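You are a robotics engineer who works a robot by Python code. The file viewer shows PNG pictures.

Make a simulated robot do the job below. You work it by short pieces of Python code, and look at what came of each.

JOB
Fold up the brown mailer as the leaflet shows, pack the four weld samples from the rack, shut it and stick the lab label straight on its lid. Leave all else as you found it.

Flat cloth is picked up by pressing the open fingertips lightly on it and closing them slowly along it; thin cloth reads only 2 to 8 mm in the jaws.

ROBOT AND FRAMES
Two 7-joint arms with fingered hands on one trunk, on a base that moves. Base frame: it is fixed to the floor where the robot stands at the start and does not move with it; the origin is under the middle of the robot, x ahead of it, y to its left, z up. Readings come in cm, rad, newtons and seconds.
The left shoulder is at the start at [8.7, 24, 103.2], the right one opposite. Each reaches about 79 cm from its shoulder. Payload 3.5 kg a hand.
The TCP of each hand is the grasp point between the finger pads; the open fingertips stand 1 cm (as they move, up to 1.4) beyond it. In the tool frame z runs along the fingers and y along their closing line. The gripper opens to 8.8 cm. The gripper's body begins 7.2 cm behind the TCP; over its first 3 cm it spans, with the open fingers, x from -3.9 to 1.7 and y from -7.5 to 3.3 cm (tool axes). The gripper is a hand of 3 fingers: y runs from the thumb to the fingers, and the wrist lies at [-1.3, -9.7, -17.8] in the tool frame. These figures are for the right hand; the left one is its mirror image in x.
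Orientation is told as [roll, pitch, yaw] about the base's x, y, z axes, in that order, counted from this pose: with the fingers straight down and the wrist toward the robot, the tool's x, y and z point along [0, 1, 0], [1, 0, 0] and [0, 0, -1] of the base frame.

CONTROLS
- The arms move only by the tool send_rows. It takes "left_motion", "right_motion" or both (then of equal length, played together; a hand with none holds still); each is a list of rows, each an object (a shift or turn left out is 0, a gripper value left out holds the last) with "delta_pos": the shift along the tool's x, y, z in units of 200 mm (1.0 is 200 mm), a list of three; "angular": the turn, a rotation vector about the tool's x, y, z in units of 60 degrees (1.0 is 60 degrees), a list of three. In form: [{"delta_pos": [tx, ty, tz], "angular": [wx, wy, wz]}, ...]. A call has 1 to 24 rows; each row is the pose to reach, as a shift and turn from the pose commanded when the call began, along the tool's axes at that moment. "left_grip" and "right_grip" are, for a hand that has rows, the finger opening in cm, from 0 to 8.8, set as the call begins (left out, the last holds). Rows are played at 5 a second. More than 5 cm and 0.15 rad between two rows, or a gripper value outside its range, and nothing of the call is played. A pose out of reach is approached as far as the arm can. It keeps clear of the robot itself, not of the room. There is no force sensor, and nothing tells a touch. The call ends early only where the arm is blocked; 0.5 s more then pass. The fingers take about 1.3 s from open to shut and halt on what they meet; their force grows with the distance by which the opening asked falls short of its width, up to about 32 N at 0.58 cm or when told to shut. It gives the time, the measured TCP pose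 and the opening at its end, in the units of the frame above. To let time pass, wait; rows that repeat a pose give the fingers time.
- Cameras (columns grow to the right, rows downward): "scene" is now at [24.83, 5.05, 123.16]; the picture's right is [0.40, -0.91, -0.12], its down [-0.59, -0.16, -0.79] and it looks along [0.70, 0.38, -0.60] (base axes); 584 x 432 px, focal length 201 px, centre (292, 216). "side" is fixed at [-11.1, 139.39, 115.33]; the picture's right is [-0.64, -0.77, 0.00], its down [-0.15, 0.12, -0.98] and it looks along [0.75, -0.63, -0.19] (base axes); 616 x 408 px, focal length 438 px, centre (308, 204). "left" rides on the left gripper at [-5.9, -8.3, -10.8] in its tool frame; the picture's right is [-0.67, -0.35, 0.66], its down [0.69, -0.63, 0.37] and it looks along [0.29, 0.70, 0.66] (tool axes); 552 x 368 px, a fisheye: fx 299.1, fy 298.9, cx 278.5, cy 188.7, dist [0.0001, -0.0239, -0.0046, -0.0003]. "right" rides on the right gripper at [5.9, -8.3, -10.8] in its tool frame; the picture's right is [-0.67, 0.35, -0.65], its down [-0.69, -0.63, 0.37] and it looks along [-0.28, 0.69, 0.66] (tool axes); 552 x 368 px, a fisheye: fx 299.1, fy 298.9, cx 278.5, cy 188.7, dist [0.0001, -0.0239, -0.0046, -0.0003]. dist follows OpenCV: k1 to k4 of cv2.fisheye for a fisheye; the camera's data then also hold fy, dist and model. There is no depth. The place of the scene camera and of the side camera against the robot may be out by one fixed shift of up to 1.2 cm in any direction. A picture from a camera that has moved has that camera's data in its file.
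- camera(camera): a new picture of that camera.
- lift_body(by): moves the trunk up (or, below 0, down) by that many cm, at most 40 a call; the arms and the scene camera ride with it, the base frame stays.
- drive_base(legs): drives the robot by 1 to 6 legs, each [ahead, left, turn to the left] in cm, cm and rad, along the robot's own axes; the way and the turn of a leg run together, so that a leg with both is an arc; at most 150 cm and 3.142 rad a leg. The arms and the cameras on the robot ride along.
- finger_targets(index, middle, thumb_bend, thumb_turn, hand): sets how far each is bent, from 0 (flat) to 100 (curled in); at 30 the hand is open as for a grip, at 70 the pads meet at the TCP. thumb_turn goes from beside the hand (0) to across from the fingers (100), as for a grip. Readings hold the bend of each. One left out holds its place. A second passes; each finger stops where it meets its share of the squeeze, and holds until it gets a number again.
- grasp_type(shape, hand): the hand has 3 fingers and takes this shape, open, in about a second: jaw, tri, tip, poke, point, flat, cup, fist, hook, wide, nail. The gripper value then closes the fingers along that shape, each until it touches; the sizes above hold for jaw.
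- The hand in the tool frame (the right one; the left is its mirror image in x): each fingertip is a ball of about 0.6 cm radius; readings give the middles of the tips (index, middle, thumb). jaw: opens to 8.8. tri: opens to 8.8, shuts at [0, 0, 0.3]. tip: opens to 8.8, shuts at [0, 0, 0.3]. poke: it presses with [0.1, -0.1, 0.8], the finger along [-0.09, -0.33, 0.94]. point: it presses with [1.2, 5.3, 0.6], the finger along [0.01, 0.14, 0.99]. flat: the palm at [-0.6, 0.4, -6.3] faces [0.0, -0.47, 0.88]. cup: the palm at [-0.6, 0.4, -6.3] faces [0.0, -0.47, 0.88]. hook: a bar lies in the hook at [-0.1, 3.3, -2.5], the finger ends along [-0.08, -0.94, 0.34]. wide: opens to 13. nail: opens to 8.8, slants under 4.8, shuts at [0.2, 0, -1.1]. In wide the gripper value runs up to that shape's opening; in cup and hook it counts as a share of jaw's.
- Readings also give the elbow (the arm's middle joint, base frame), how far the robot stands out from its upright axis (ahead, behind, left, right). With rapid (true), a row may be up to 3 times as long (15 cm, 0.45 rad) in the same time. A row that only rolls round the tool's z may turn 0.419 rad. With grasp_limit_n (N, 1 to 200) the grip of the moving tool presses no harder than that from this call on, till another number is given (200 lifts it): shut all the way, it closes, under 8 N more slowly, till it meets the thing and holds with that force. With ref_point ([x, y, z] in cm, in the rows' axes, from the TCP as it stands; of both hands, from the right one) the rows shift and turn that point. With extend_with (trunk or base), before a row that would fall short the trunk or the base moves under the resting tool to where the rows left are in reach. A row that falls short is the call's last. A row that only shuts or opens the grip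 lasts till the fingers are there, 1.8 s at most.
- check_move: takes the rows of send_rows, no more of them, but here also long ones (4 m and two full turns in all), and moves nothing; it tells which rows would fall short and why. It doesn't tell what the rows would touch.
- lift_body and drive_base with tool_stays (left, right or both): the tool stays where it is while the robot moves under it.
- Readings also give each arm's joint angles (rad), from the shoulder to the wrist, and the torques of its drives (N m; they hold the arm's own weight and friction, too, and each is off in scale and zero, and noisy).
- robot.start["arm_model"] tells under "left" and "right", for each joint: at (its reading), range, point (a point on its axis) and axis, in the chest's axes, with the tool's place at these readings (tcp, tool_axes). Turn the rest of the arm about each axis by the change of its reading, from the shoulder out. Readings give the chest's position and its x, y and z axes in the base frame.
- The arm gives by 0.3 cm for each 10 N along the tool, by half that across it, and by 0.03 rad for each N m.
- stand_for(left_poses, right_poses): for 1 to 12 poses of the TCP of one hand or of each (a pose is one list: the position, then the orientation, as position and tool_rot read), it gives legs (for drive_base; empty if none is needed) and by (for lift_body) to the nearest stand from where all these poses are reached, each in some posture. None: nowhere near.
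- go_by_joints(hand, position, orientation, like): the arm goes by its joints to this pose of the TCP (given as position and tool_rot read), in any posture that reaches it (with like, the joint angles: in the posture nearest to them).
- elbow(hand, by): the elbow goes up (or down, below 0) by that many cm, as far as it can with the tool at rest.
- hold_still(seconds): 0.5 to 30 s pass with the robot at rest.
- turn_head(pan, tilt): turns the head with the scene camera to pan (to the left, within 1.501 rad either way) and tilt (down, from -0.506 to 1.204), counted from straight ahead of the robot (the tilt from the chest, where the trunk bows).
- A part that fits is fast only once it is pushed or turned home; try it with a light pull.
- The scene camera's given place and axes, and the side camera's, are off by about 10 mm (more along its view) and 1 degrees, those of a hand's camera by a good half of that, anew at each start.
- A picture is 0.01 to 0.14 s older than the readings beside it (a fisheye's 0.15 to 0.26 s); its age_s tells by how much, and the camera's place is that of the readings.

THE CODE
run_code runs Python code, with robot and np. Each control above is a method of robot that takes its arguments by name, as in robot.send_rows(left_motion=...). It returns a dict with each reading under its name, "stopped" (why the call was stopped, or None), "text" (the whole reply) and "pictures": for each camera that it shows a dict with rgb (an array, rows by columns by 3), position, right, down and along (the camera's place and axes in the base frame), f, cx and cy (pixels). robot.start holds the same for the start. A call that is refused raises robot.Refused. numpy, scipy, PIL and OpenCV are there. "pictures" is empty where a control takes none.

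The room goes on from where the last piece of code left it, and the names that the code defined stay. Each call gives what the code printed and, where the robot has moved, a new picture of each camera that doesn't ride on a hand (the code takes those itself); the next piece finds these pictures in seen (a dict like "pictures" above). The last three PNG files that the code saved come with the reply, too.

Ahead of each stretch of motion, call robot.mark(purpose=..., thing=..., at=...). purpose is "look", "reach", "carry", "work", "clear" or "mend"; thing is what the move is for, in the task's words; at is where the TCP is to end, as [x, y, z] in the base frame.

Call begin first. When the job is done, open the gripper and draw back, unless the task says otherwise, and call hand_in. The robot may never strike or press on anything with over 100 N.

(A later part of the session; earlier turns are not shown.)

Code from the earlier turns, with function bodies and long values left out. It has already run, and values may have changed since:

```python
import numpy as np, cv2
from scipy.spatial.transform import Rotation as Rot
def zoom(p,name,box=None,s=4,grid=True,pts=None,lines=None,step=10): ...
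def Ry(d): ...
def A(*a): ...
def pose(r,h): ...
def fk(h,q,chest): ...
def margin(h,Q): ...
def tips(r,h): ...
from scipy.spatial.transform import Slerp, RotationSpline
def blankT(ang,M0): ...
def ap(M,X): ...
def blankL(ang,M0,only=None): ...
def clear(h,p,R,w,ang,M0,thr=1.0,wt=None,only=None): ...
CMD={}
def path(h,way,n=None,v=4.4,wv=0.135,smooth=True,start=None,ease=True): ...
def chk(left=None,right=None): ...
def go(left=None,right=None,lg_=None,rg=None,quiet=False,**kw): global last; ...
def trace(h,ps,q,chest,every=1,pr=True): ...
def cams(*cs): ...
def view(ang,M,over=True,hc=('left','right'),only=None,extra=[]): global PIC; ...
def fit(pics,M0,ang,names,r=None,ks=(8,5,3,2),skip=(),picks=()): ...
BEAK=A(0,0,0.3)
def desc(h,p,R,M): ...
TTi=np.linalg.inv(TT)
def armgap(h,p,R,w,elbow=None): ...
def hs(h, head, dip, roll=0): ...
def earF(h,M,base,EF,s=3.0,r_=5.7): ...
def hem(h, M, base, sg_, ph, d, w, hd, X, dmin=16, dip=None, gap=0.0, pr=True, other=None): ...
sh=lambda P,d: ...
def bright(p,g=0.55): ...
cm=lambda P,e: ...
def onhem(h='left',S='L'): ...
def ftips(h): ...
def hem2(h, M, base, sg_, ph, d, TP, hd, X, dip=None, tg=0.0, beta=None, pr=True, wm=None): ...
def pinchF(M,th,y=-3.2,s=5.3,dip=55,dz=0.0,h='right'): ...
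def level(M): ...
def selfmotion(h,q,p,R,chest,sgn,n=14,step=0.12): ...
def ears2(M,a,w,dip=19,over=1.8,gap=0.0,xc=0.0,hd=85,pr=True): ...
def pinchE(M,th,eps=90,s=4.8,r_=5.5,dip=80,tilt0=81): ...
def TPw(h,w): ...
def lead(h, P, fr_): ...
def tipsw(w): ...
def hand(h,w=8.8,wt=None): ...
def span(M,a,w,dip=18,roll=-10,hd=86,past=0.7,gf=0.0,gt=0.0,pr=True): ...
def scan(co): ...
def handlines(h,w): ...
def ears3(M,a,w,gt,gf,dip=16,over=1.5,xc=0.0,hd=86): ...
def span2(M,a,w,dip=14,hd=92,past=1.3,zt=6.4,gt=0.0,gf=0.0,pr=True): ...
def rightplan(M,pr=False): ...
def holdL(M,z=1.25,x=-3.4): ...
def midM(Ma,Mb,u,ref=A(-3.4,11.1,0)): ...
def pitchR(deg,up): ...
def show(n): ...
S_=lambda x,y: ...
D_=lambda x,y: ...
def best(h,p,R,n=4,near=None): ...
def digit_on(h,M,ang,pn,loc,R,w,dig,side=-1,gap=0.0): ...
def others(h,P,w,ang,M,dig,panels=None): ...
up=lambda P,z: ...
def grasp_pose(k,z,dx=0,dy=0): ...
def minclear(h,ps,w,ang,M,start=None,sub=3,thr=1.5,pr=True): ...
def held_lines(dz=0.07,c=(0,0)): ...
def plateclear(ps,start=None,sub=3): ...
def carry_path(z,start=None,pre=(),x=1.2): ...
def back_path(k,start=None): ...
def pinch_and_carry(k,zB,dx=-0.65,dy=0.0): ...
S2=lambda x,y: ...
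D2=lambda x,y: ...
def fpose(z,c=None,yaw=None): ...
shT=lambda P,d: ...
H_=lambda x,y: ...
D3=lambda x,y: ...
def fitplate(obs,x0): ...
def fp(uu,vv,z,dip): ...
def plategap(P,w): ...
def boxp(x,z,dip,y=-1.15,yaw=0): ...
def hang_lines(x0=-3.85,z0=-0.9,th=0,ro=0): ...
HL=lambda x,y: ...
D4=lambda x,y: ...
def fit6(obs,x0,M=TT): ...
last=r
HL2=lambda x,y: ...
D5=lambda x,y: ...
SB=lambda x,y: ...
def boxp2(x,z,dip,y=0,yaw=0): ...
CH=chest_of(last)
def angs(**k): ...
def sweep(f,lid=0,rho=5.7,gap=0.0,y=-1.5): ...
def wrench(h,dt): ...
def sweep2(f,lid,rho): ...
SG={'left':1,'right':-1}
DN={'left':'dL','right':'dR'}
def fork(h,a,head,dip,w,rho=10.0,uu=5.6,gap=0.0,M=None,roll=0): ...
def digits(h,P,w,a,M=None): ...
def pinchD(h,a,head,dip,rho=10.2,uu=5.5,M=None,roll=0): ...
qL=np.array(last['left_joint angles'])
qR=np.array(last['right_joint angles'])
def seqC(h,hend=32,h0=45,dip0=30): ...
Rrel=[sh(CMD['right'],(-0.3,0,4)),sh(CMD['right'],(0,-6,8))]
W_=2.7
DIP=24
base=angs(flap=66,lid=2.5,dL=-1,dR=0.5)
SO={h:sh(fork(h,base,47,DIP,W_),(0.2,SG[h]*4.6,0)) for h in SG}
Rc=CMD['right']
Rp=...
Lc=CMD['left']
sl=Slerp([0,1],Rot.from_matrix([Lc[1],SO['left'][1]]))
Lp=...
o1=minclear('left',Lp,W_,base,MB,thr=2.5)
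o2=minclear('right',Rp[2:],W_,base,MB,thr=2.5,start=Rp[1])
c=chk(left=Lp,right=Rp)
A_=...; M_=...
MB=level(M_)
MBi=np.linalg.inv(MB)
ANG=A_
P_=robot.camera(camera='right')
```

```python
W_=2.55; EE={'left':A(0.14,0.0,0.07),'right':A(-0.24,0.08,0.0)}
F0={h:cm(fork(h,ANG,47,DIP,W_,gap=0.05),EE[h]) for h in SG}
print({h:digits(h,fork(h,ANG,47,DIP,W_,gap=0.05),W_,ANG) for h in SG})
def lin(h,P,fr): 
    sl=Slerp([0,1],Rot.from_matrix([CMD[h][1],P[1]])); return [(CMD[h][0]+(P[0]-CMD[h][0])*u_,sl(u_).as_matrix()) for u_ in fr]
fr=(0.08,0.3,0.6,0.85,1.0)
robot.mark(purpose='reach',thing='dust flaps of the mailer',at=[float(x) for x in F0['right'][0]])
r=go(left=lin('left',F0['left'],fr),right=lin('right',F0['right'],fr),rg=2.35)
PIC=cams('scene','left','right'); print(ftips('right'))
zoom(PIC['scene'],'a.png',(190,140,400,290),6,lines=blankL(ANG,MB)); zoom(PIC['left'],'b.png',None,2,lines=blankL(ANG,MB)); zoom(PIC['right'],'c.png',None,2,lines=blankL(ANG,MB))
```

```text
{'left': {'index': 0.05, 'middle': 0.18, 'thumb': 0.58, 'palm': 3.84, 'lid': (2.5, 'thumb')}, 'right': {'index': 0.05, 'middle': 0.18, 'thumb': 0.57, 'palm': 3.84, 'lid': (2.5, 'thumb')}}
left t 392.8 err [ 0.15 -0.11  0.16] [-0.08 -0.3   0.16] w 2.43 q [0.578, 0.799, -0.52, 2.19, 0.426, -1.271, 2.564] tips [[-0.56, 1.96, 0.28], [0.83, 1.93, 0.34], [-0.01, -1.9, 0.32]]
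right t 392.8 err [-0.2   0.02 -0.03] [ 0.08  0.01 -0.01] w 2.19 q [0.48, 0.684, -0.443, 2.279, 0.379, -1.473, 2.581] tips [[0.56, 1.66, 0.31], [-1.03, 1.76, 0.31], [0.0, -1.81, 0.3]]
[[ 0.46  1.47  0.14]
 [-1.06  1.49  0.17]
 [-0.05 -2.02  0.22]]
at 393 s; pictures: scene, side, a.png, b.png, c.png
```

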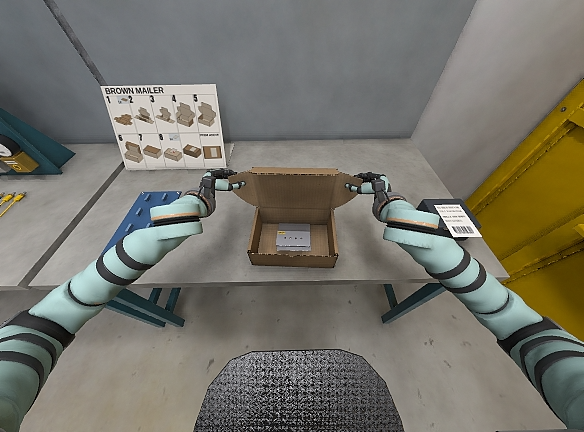

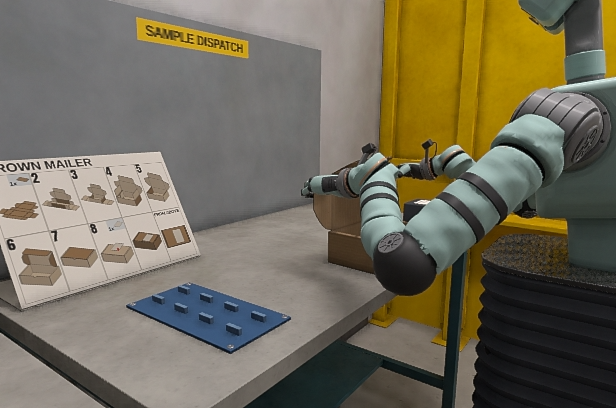

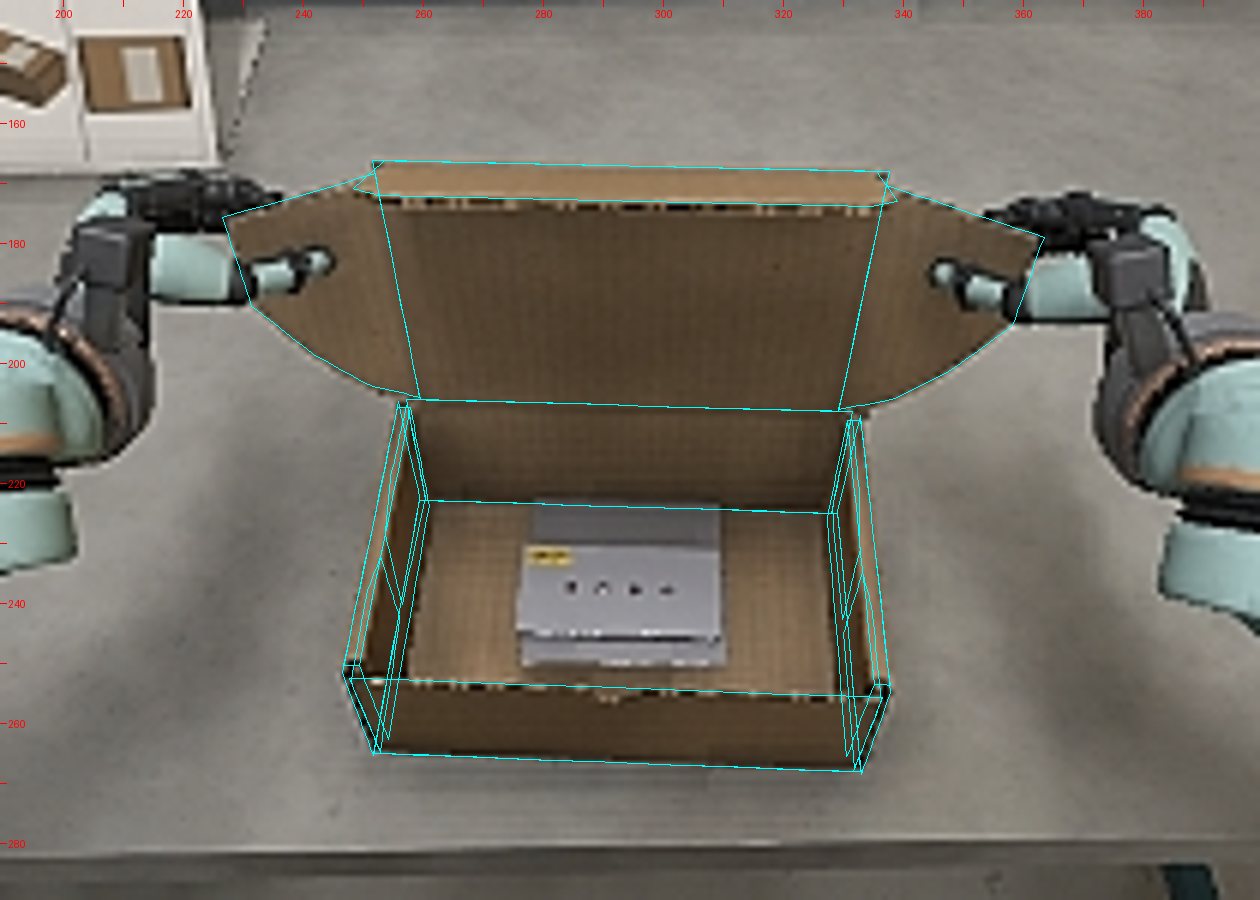

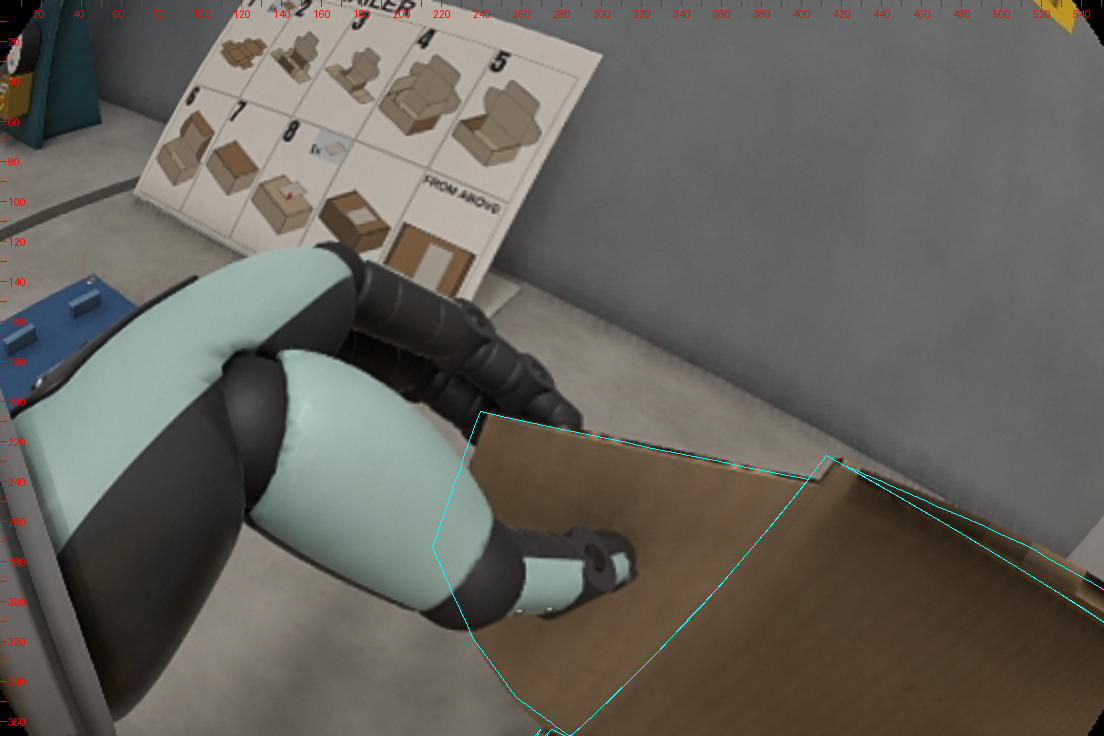

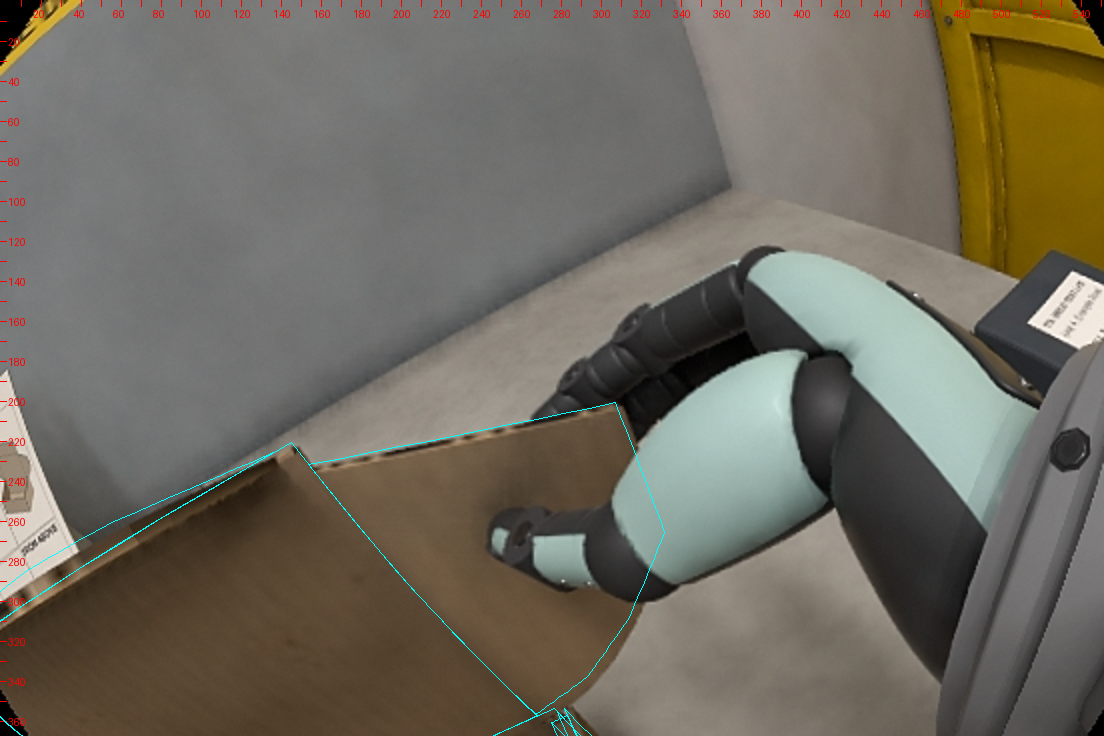

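```python
WH={'left':2.45,'right':2.2}; EE={'left':A(0.14,-0.05,0.1),'right':A(-0.22,0.04,-0.02)}
ps={h:[] for h in SG}; As=[]
for dl,ld in ((6,0.3),(16,0.8),(28,1.2),(40,1.5),(52,1.8),(64,2),(75,2),(83,2)):
    a=angs(dL=dl,dR=dl,lid=ANG['lid']+ld); As.append(a)
    for h in SG: ps[h].append(cm(fork(h,a,47-11*dl/83,DIP,WH[h],rho=9.75,uu=5.6,gap=-0.15),EE[h]))
print([ap(MBi,P[0]).round(1).tolist() for P in ps['right']])
c=chk(left=ps['left'],right=ps['right'])
if 'every row' in c['text']:
    robot.mark(purpose='work',thing='fold the dust flaps in',at=[float(x) for x in ps['right'][-1][0]])
    r=go(left=ps['left'],right=ps['right'])
    PIC=cams('scene','side','left','right')
    M_,A_=fit(PIC,MB,As[-1],['x','y','yaw','back','lid','flap','dL','dR'],ks=(5,3,2))
    view(A_,M_,hc=('left','right'))
```

```text
[[7.0, -15.1, 18.1], [5.7, -15.0, 18.0], [4.4, -14.6, 18.0], [3.3, -14.0, 18.0], [2.3, -13.1, 17.9], [1.6, -12.2, 17.9], [1.2, -11.3, 17.9], [1.0, -10.5, 17.9]]
every row is in reach
left fingertips at the last pose, as now bent (base frame): [[60.3, 65.2, 98.3], [59.9, 65.3, 97.0], [58.4, 61.8, 97.9]]
right fingertips at the last pose, as now bent (base frame): [[64.3, 42.2, 98.3], [63.8, 41.7, 96.9], [61.6, 44.5, 97.9]]
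left t 394.8 err [-0.04  0.36  0.14] [ 0.1   0.07 -0.58] w 2.49 q [0.4, 0.408, -0.56, 2.405, 0.183, -1.737, 2.576] tips [[-0.56, 1.96, 0.28], [0.92, 2.01, 0.31], [0.23, -1.64, 0.08]]
right t 394.8 err [-0.27 -0.28 -0.04] [-0.12 -0.13  0.62] w 2.17 q [0.339, 0.272, -0.583, 2.423, 0.026, -1.834, 2.571] tips [[0.59, 1.79, 0.31], [-0.92, 1.8, 0.37], [-0.1, -1.6, 0.25]]
in T [11.3   3.72  0.1 ] rpy [ 0.    0.   -3.68] {'front': 87.5, 'back': 85.6, 'eBR': 90.0, 'eFR': 90.0, 'eBL': 89.0, 'eFL': 89.0, 'lid': 9.6, 'sL': 90.0, 'bL': 90.0, 'iL': 90.0, 'sR': 90.0, 'bR': 90.0, 'iR': 90.0, 'flap': 62.9, 'dL': 86.6, 'dR': 85.8} med 0.73
at 395 s; pictures: scene, side, a.png, b.png, c.png
```

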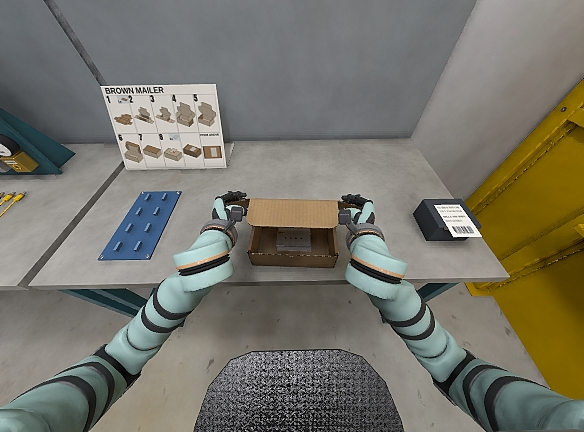

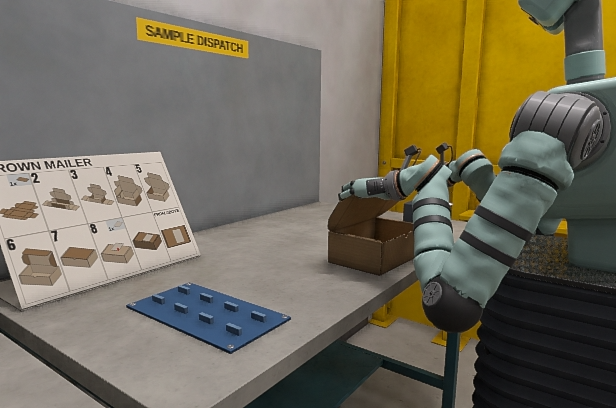

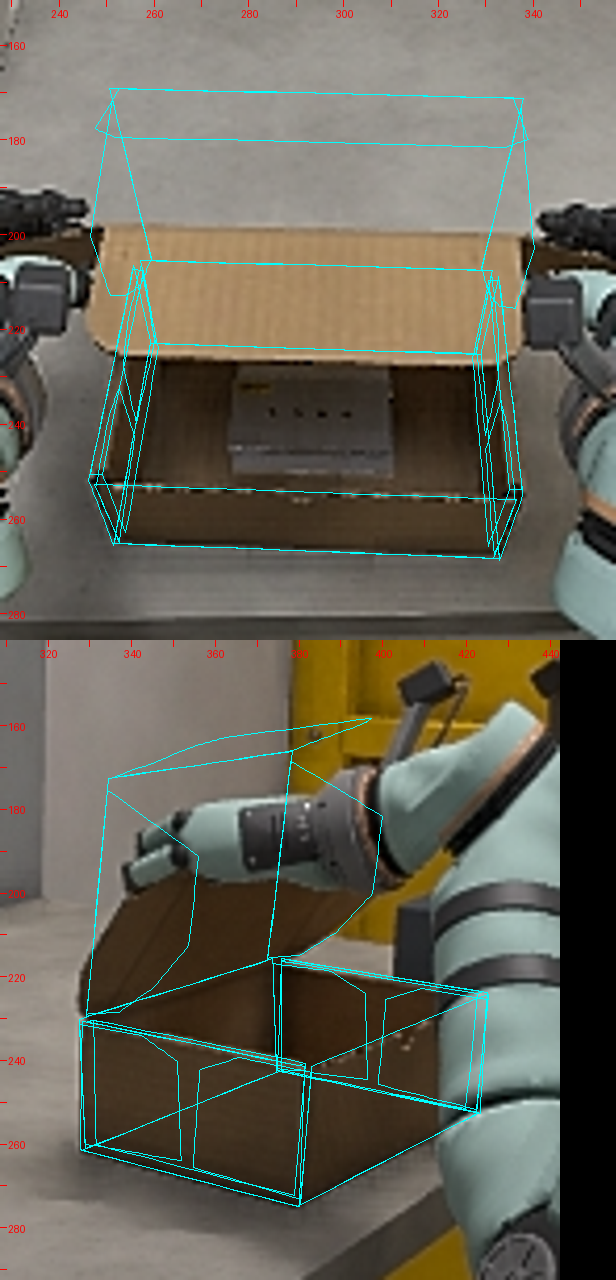

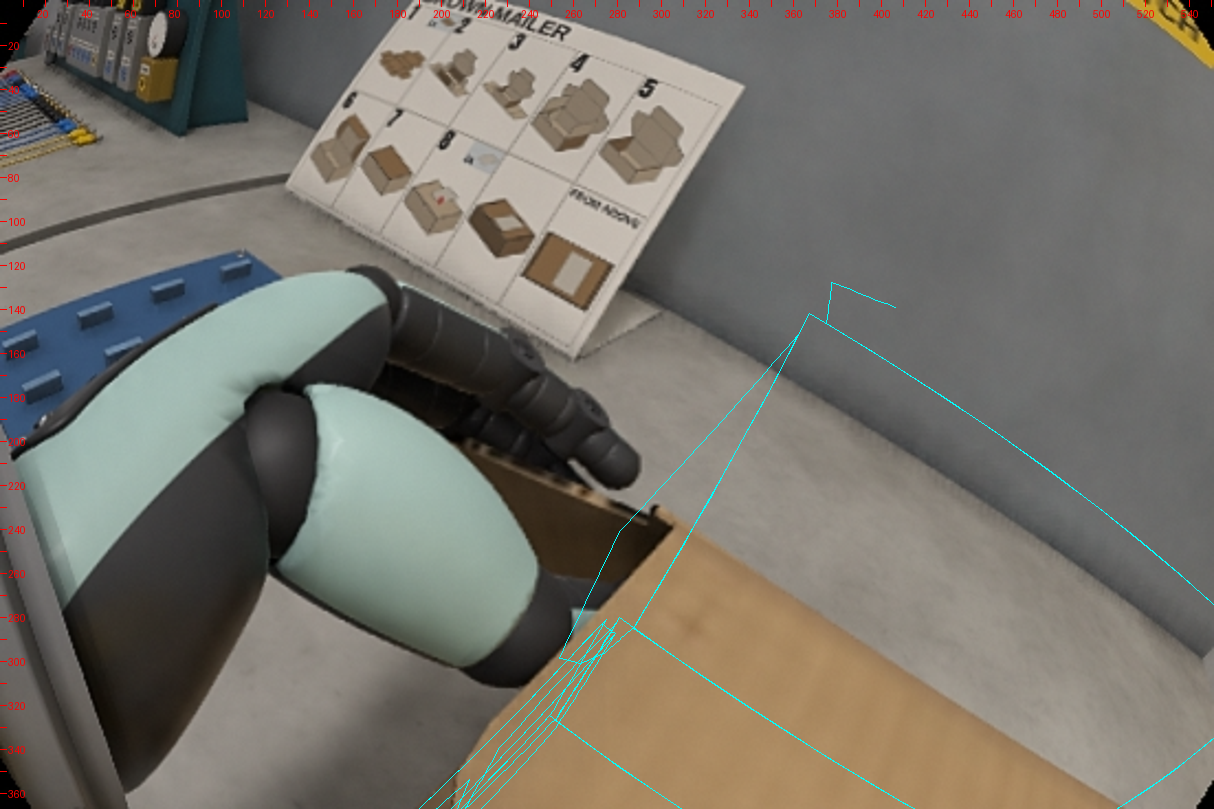

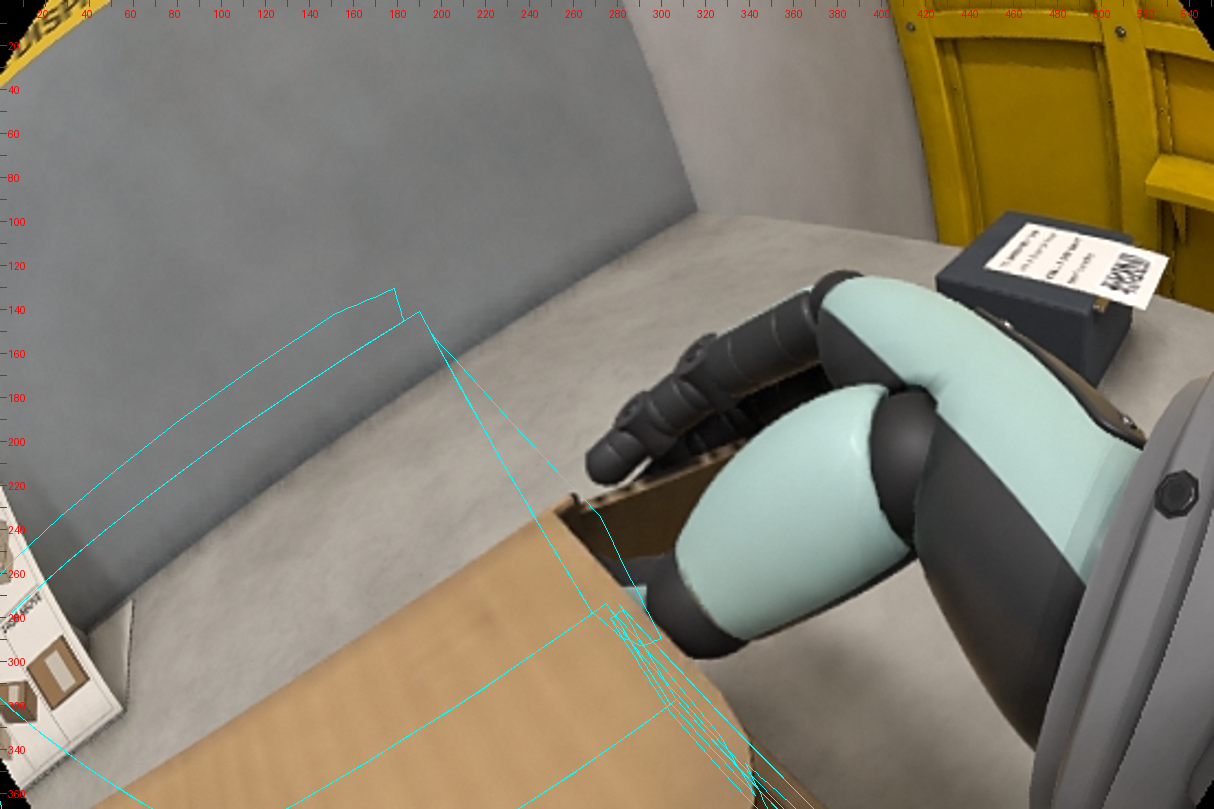

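```python
M_,A_=fit(PIC,MB,angs(lid=42,flap=60,dL=8,dR=8),['x','y','yaw','back','lid','flap','dL','dR'],ks=(8,5,3,2))
view(A_,M_,hc=('left','right'))
for h in SG:
    print(h,digits(h,pose(last,h),WH[h],A_,M_),clear(h,*pose(last,h),WH[h],A_,M_,1.0)); T_=np.linalg.inv(blankT(A_,M_)[DN[h]]); print((ap(T_,tips(last,h))-A(15.43,SG[h]*10.35,0)).round(1),last[h+'_joint torques'])
```

```text
in T [11.33  3.7   0.1 ] rpy [ 0.    0.   -3.65] {'front': 87.5, 'back': 88.8, 'eBR': 90.0, 'eFR': 90.0, 'eBL': 89.0, 'eFL': 89.0, 'lid': 34.8, 'sL': 90.0, 'bL': 90.0, 'iL': 90.0, 'sR': 90.0, 'bR': 90.0, 'iR': 90.0, 'flap': 60.4, 'dL': 8.6, 'dR': 15.0} med 0.63
left {'index': 0.29, 'middle': -0.67, 'thumb': 1.05, 'palm': 3.69, 'flap': (-0.4, 'thumb')} {'lid': (0.48, 'thumb'), 'flap': (-0.42, 'thumb'), 'dL': (-0.67, 'middle')}
[[11.5  1.5 -1.4]
 [10.6  2.  -0.4]
 [12.4 -0.7  1.4]] [5.9, -1.42, -2.55, 7.25, 1.35, 2.3, -0.03]
right {'index': 0.61, 'middle': -0.23, 'thumb': 0.86, 'palm': 3.4, 'flap': (-0.3, 'thumb')} {'lid': (0.4, 'thumb'), 'flap': (-0.28, 'thumb'), 'dR': (-0.23, 'middle')}
[[11.5 -1.2 -1.5]
 [10.6 -1.9 -0.5]
 [12.3  0.6  1.3]] [7.03, -3.39, -2.34, 3.42, 1.45, 1.64, -0.25]
at 395 s; pictures: a.png, b.png, c.png
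```

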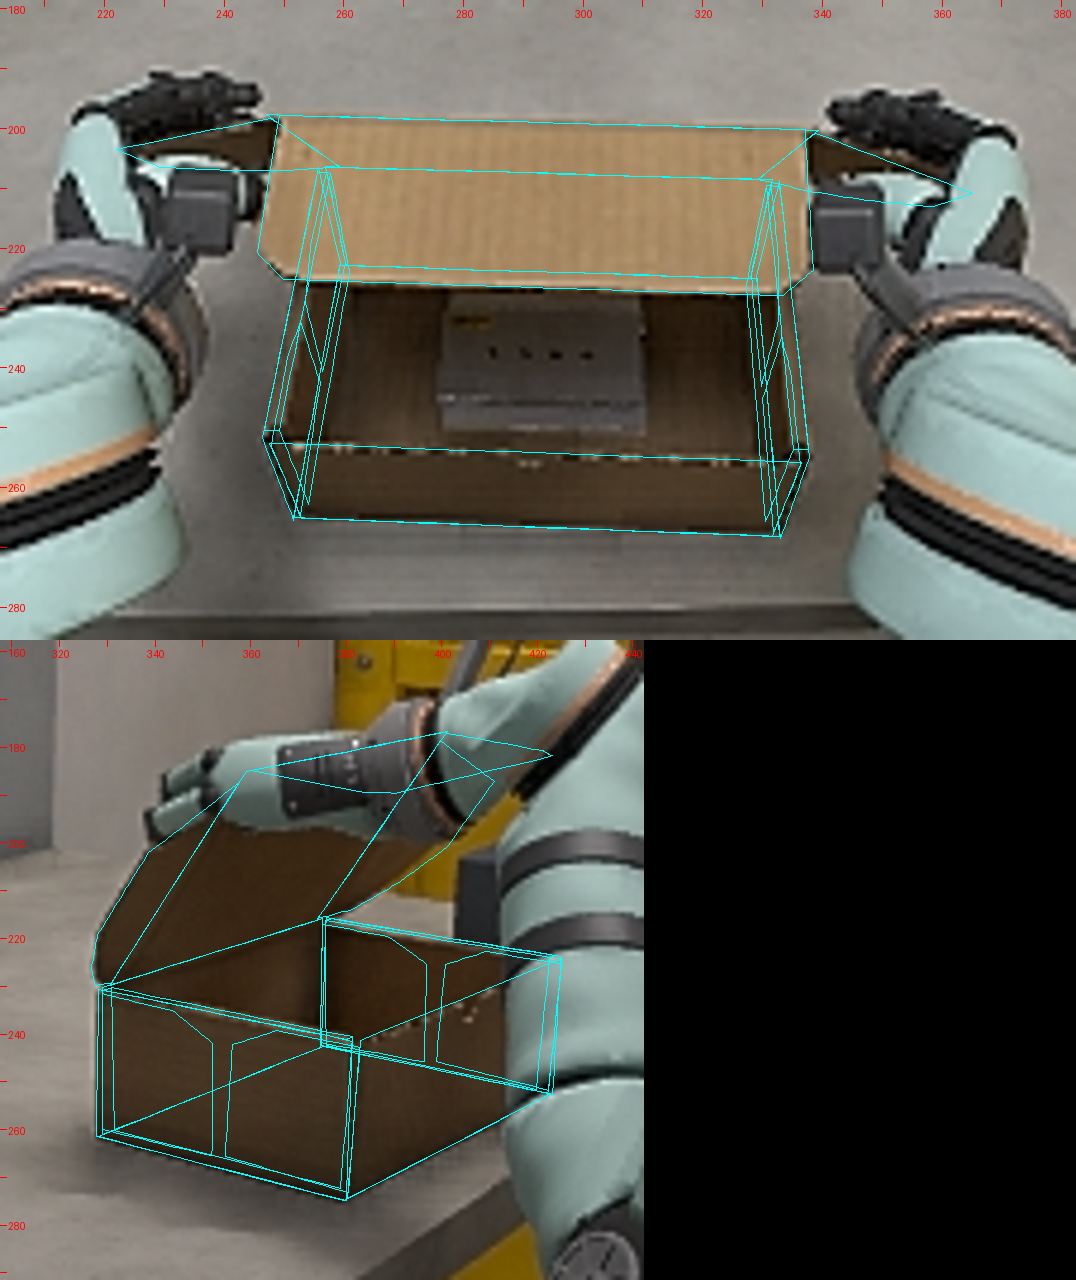

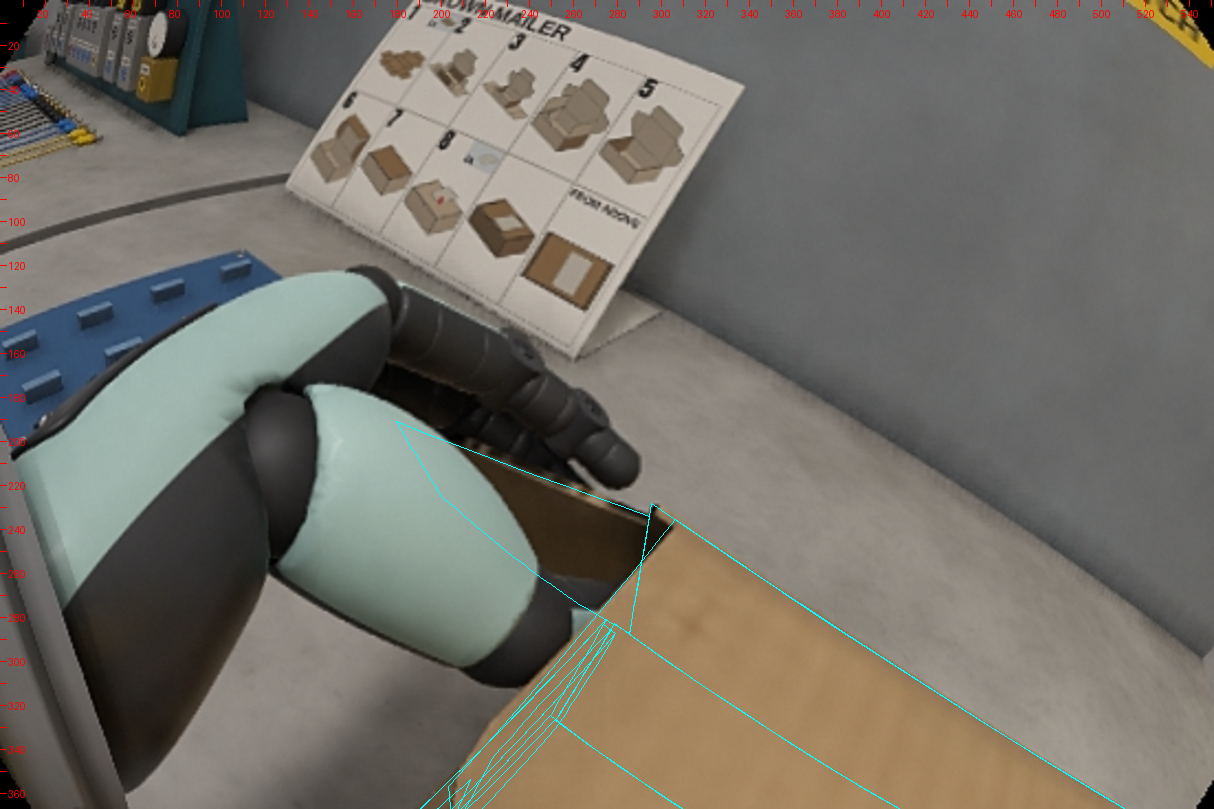

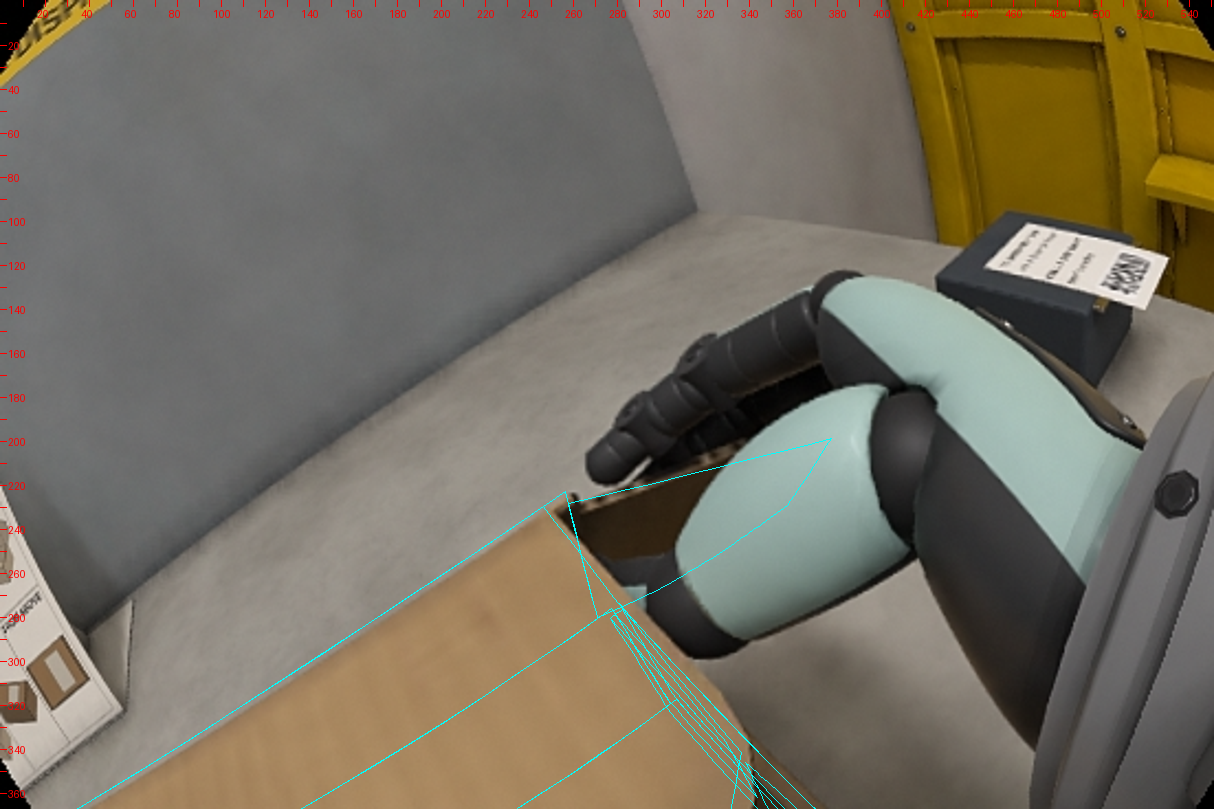

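```python
MB=level(M_); ML=MB; MBi=np.linalg.inv(MB); ANG=A_
def lean(a): return a['back']+a['lid']-90
def pinchB(h,a,beta,gam=32,rho=9.6,uu=5.3,M=None,dl=None):
    M=MB if M is None else M; s=SG[h]; T_=blankT(a,M)[DN[h]]; d=a[DN[h]] if dl is None else dl
    R=M[:3,:3]@Ry(-lean(a))@hs(h,-s*(90-d+beta),gam); return ap(T_,A(15.43+rho,s*(10.35+uu),0))-R@BEAK,R
a1=angs(back=88,lid=14.5,dL=2,dR=3)
T1={h:pinchB(h,a1,-26) for h in SG}
for h in SG: print(h,desc(h,*T1[h],MB),ap(MBi,T1[h][0]).round(1),digits(h,T1[h],WH[h],a1),digits(h,T1[h],0.1,a1))
ps={}
for h in SG:
    p0,R0_=CMD[h]; P=cm(T1[h],EE[h]); sl=Slerp([0,1],Rot.from_matrix([R0_,P[1]])); d=MB[:3,:3].T@(P[0]-p0)
    ps[h]=[(p0+MB[:3,:3]@(d*A(ux,uy,ux)),sl(ur).as_matrix()) for ux,uy,ur in ((0.04,0.2,0.05),(0.2,0.48,0.27),(0.45,0.72,0.52),(0.72,0.88,0.77),(0.92,0.97,0.94),(1,1,1))]
for i in range(6):
    for ld in np.arange(36,5,-1.0):
        a=angs(lid=ld,dL=8,dR=8); dg=digits('right',ps['right'][i],2.2,a)
        if min(dg['index'],dg['middle'])<-0.05: break
    print(i,ld,dg)
c=chk(left=ps['left'],right=ps['right'])
```

```text
left ('head -56 dip 26 y', array([0.86, 0.47, 0.19]), 'wr', array([ 1., 30., 22.])) [ 5.3 15.9 17.5] {'index': 0.82, 'middle': 0.74, 'thumb': 1.03, 'palm': 4.16, 'lid': (4.1, 'thumb')} {'index': 0.02, 'middle': -0.3, 'thumb': -0.03, 'palm': 4.16, 'lid': (4.3, 'thumb')}
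right ('head 55 dip 25 y', array([ 0.85, -0.48,  0.19]), 'wr', array([ -3., -20.,  22.])) [  5.2 -15.9  17.4] {'index': 0.75, 'middle': 0.63, 'thumb': 0.92, 'palm': 4.16, 'lid': (4.1, 'thumb')} {'index': 0.02, 'middle': -0.3, 'thumb': -0.03, 'palm': 4.16, 'lid': (4.3, 'thumb')}
0 35.0 {'index': 0.85, 'middle': -0.16, 'thumb': -0.01, 'palm': 3.41, 'lid': (-0.1, 'thumb')}
1 29.0 {'index': 0.6, 'middle': -0.21, 'thumb': 0.57, 'palm': 3.46, 'lid': (1.3, 'thumb')}
2 21.0 {'index': 0.31, 'middle': -0.13, 'thumb': 1.13, 'palm': 3.79, 'lid': (2.8, 'thumb')}
3 12.0 {'index': -0.05, 'middle': -0.13, 'thumb': 1.64, 'palm': 4.15, 'lid': (4.0, 'thumb')}
4 6.0 {'index': -0.1, 'middle': -0.04, 'thumb': 1.78, 'palm': 4.44, 'lid': (4.6, 'thumb')}
5 6.0 {'index': 0.29, 'middle': 0.36, 'thumb': 1.43, 'palm': 4.38, 'lid': (4.6, 'thumb')}
every row is in reach
left fingertips at the last pose, as now bent (base frame): [[64.4, 70.7, 98.3], [64.2, 71.3, 97.1], [61.5, 68.9, 97.0]]
right fingertips at the last pose, as now bent (base frame): [[69.7, 38.4, 98.2], [69.7, 37.7, 97.0], [66.6, 39.1, 97.1]]
at 395 s; pictures: scene, side
```

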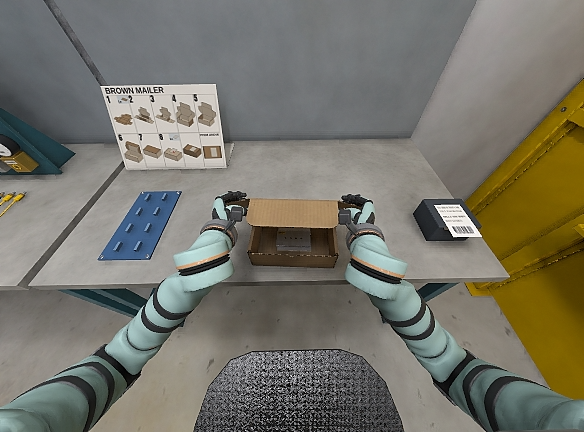

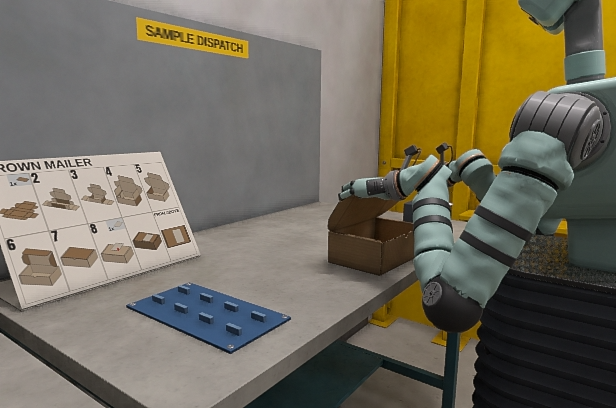

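```python
robot.mark(purpose='mend',thing='dust flaps (lid came forward instead of the flaps folding)',at=[float(x) for x in ps['right'][-1][0]])
r=go(left=ps['left'],right=ps['right'])
PIC=cams('scene','side','left','right')
M_,A_=fit(PIC,MB,a1,['x','y','yaw','back','lid','flap','dL','dR'],ks=(6,4,3,2))
view(A_,M_,hc=('left','right'))
for h in SG:
    print(h,digits(h,pose(last,h),WH[h],A_,M_)); T_=np.linalg.inv(blankT(A_,M_)[DN[h]]); print((ap(T_,tips(last,h))-A(15.43,SG[h]*10.35,0)).round(1),last[h+'_joint torques'])
```

```text
left t 396.5 err [0.08 0.07 0.07] [-0.    0.09  0.04] w 2.77 q [0.468, 0.995, -0.508, 2.197, 0.333, -0.803, 2.276] tips [[-0.56, 1.96, 0.28], [0.91, 1.86, 0.24], [0.08, -2.0, 0.21]]
right t 396.5 err [-0.2  -0.09 -0.01] [ 0.07 -0.24  0.  ] w 2.32 q [0.354, 0.892, -0.442, 2.318, 0.253, -1.044, 2.36] tips [[0.47, 1.79, 0.39], [-1.0, 1.62, 0.45], [0.04, -1.72, 0.2]]
in T [11.3   3.68  0.1 ] rpy [ 0.    0.   -3.73] {'front': 87.5, 'back': 92.5, 'eBR': 90.0, 'eFR': 90.0, 'eBL': 89.0, 'eFL': 89.0, 'lid': 11.2, 'sL': 90.0, 'bL': 90.0, 'iL': 90.0, 'sR': 90.0, 'bR': 90.0, 'iR': 90.0, 'flap': 59.3, 'dL': 2.0, 'dR': 1.6} med 0.59
left {'index': 1.63, 'middle': 1.51, 'thumb': 0.26, 'palm': 4.15, 'lid': (4.0, 'thumb')}
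[[ 9.9  6.  -2.7]
 [ 8.7  6.7 -2.2]
 [ 9.5  4.7  1.1]] [6.73, 4.62, 3.19, 3.56, -0.21, 0.24, 0.02]
right {'index': 1.45, 'middle': 1.31, 'thumb': 0.18, 'palm': 4.1, 'lid': (4.0, 'thumb')}
[[ 9.8 -5.9 -2.5]
 [ 8.5 -6.5 -2. ]
 [ 9.6 -4.6  0.8]] [6.51, 3.86, 4.22, 2.83, -0.29, 0.02, -0.12]
at 396 s; pictures: scene, side, a.png, b.png, c.png
```

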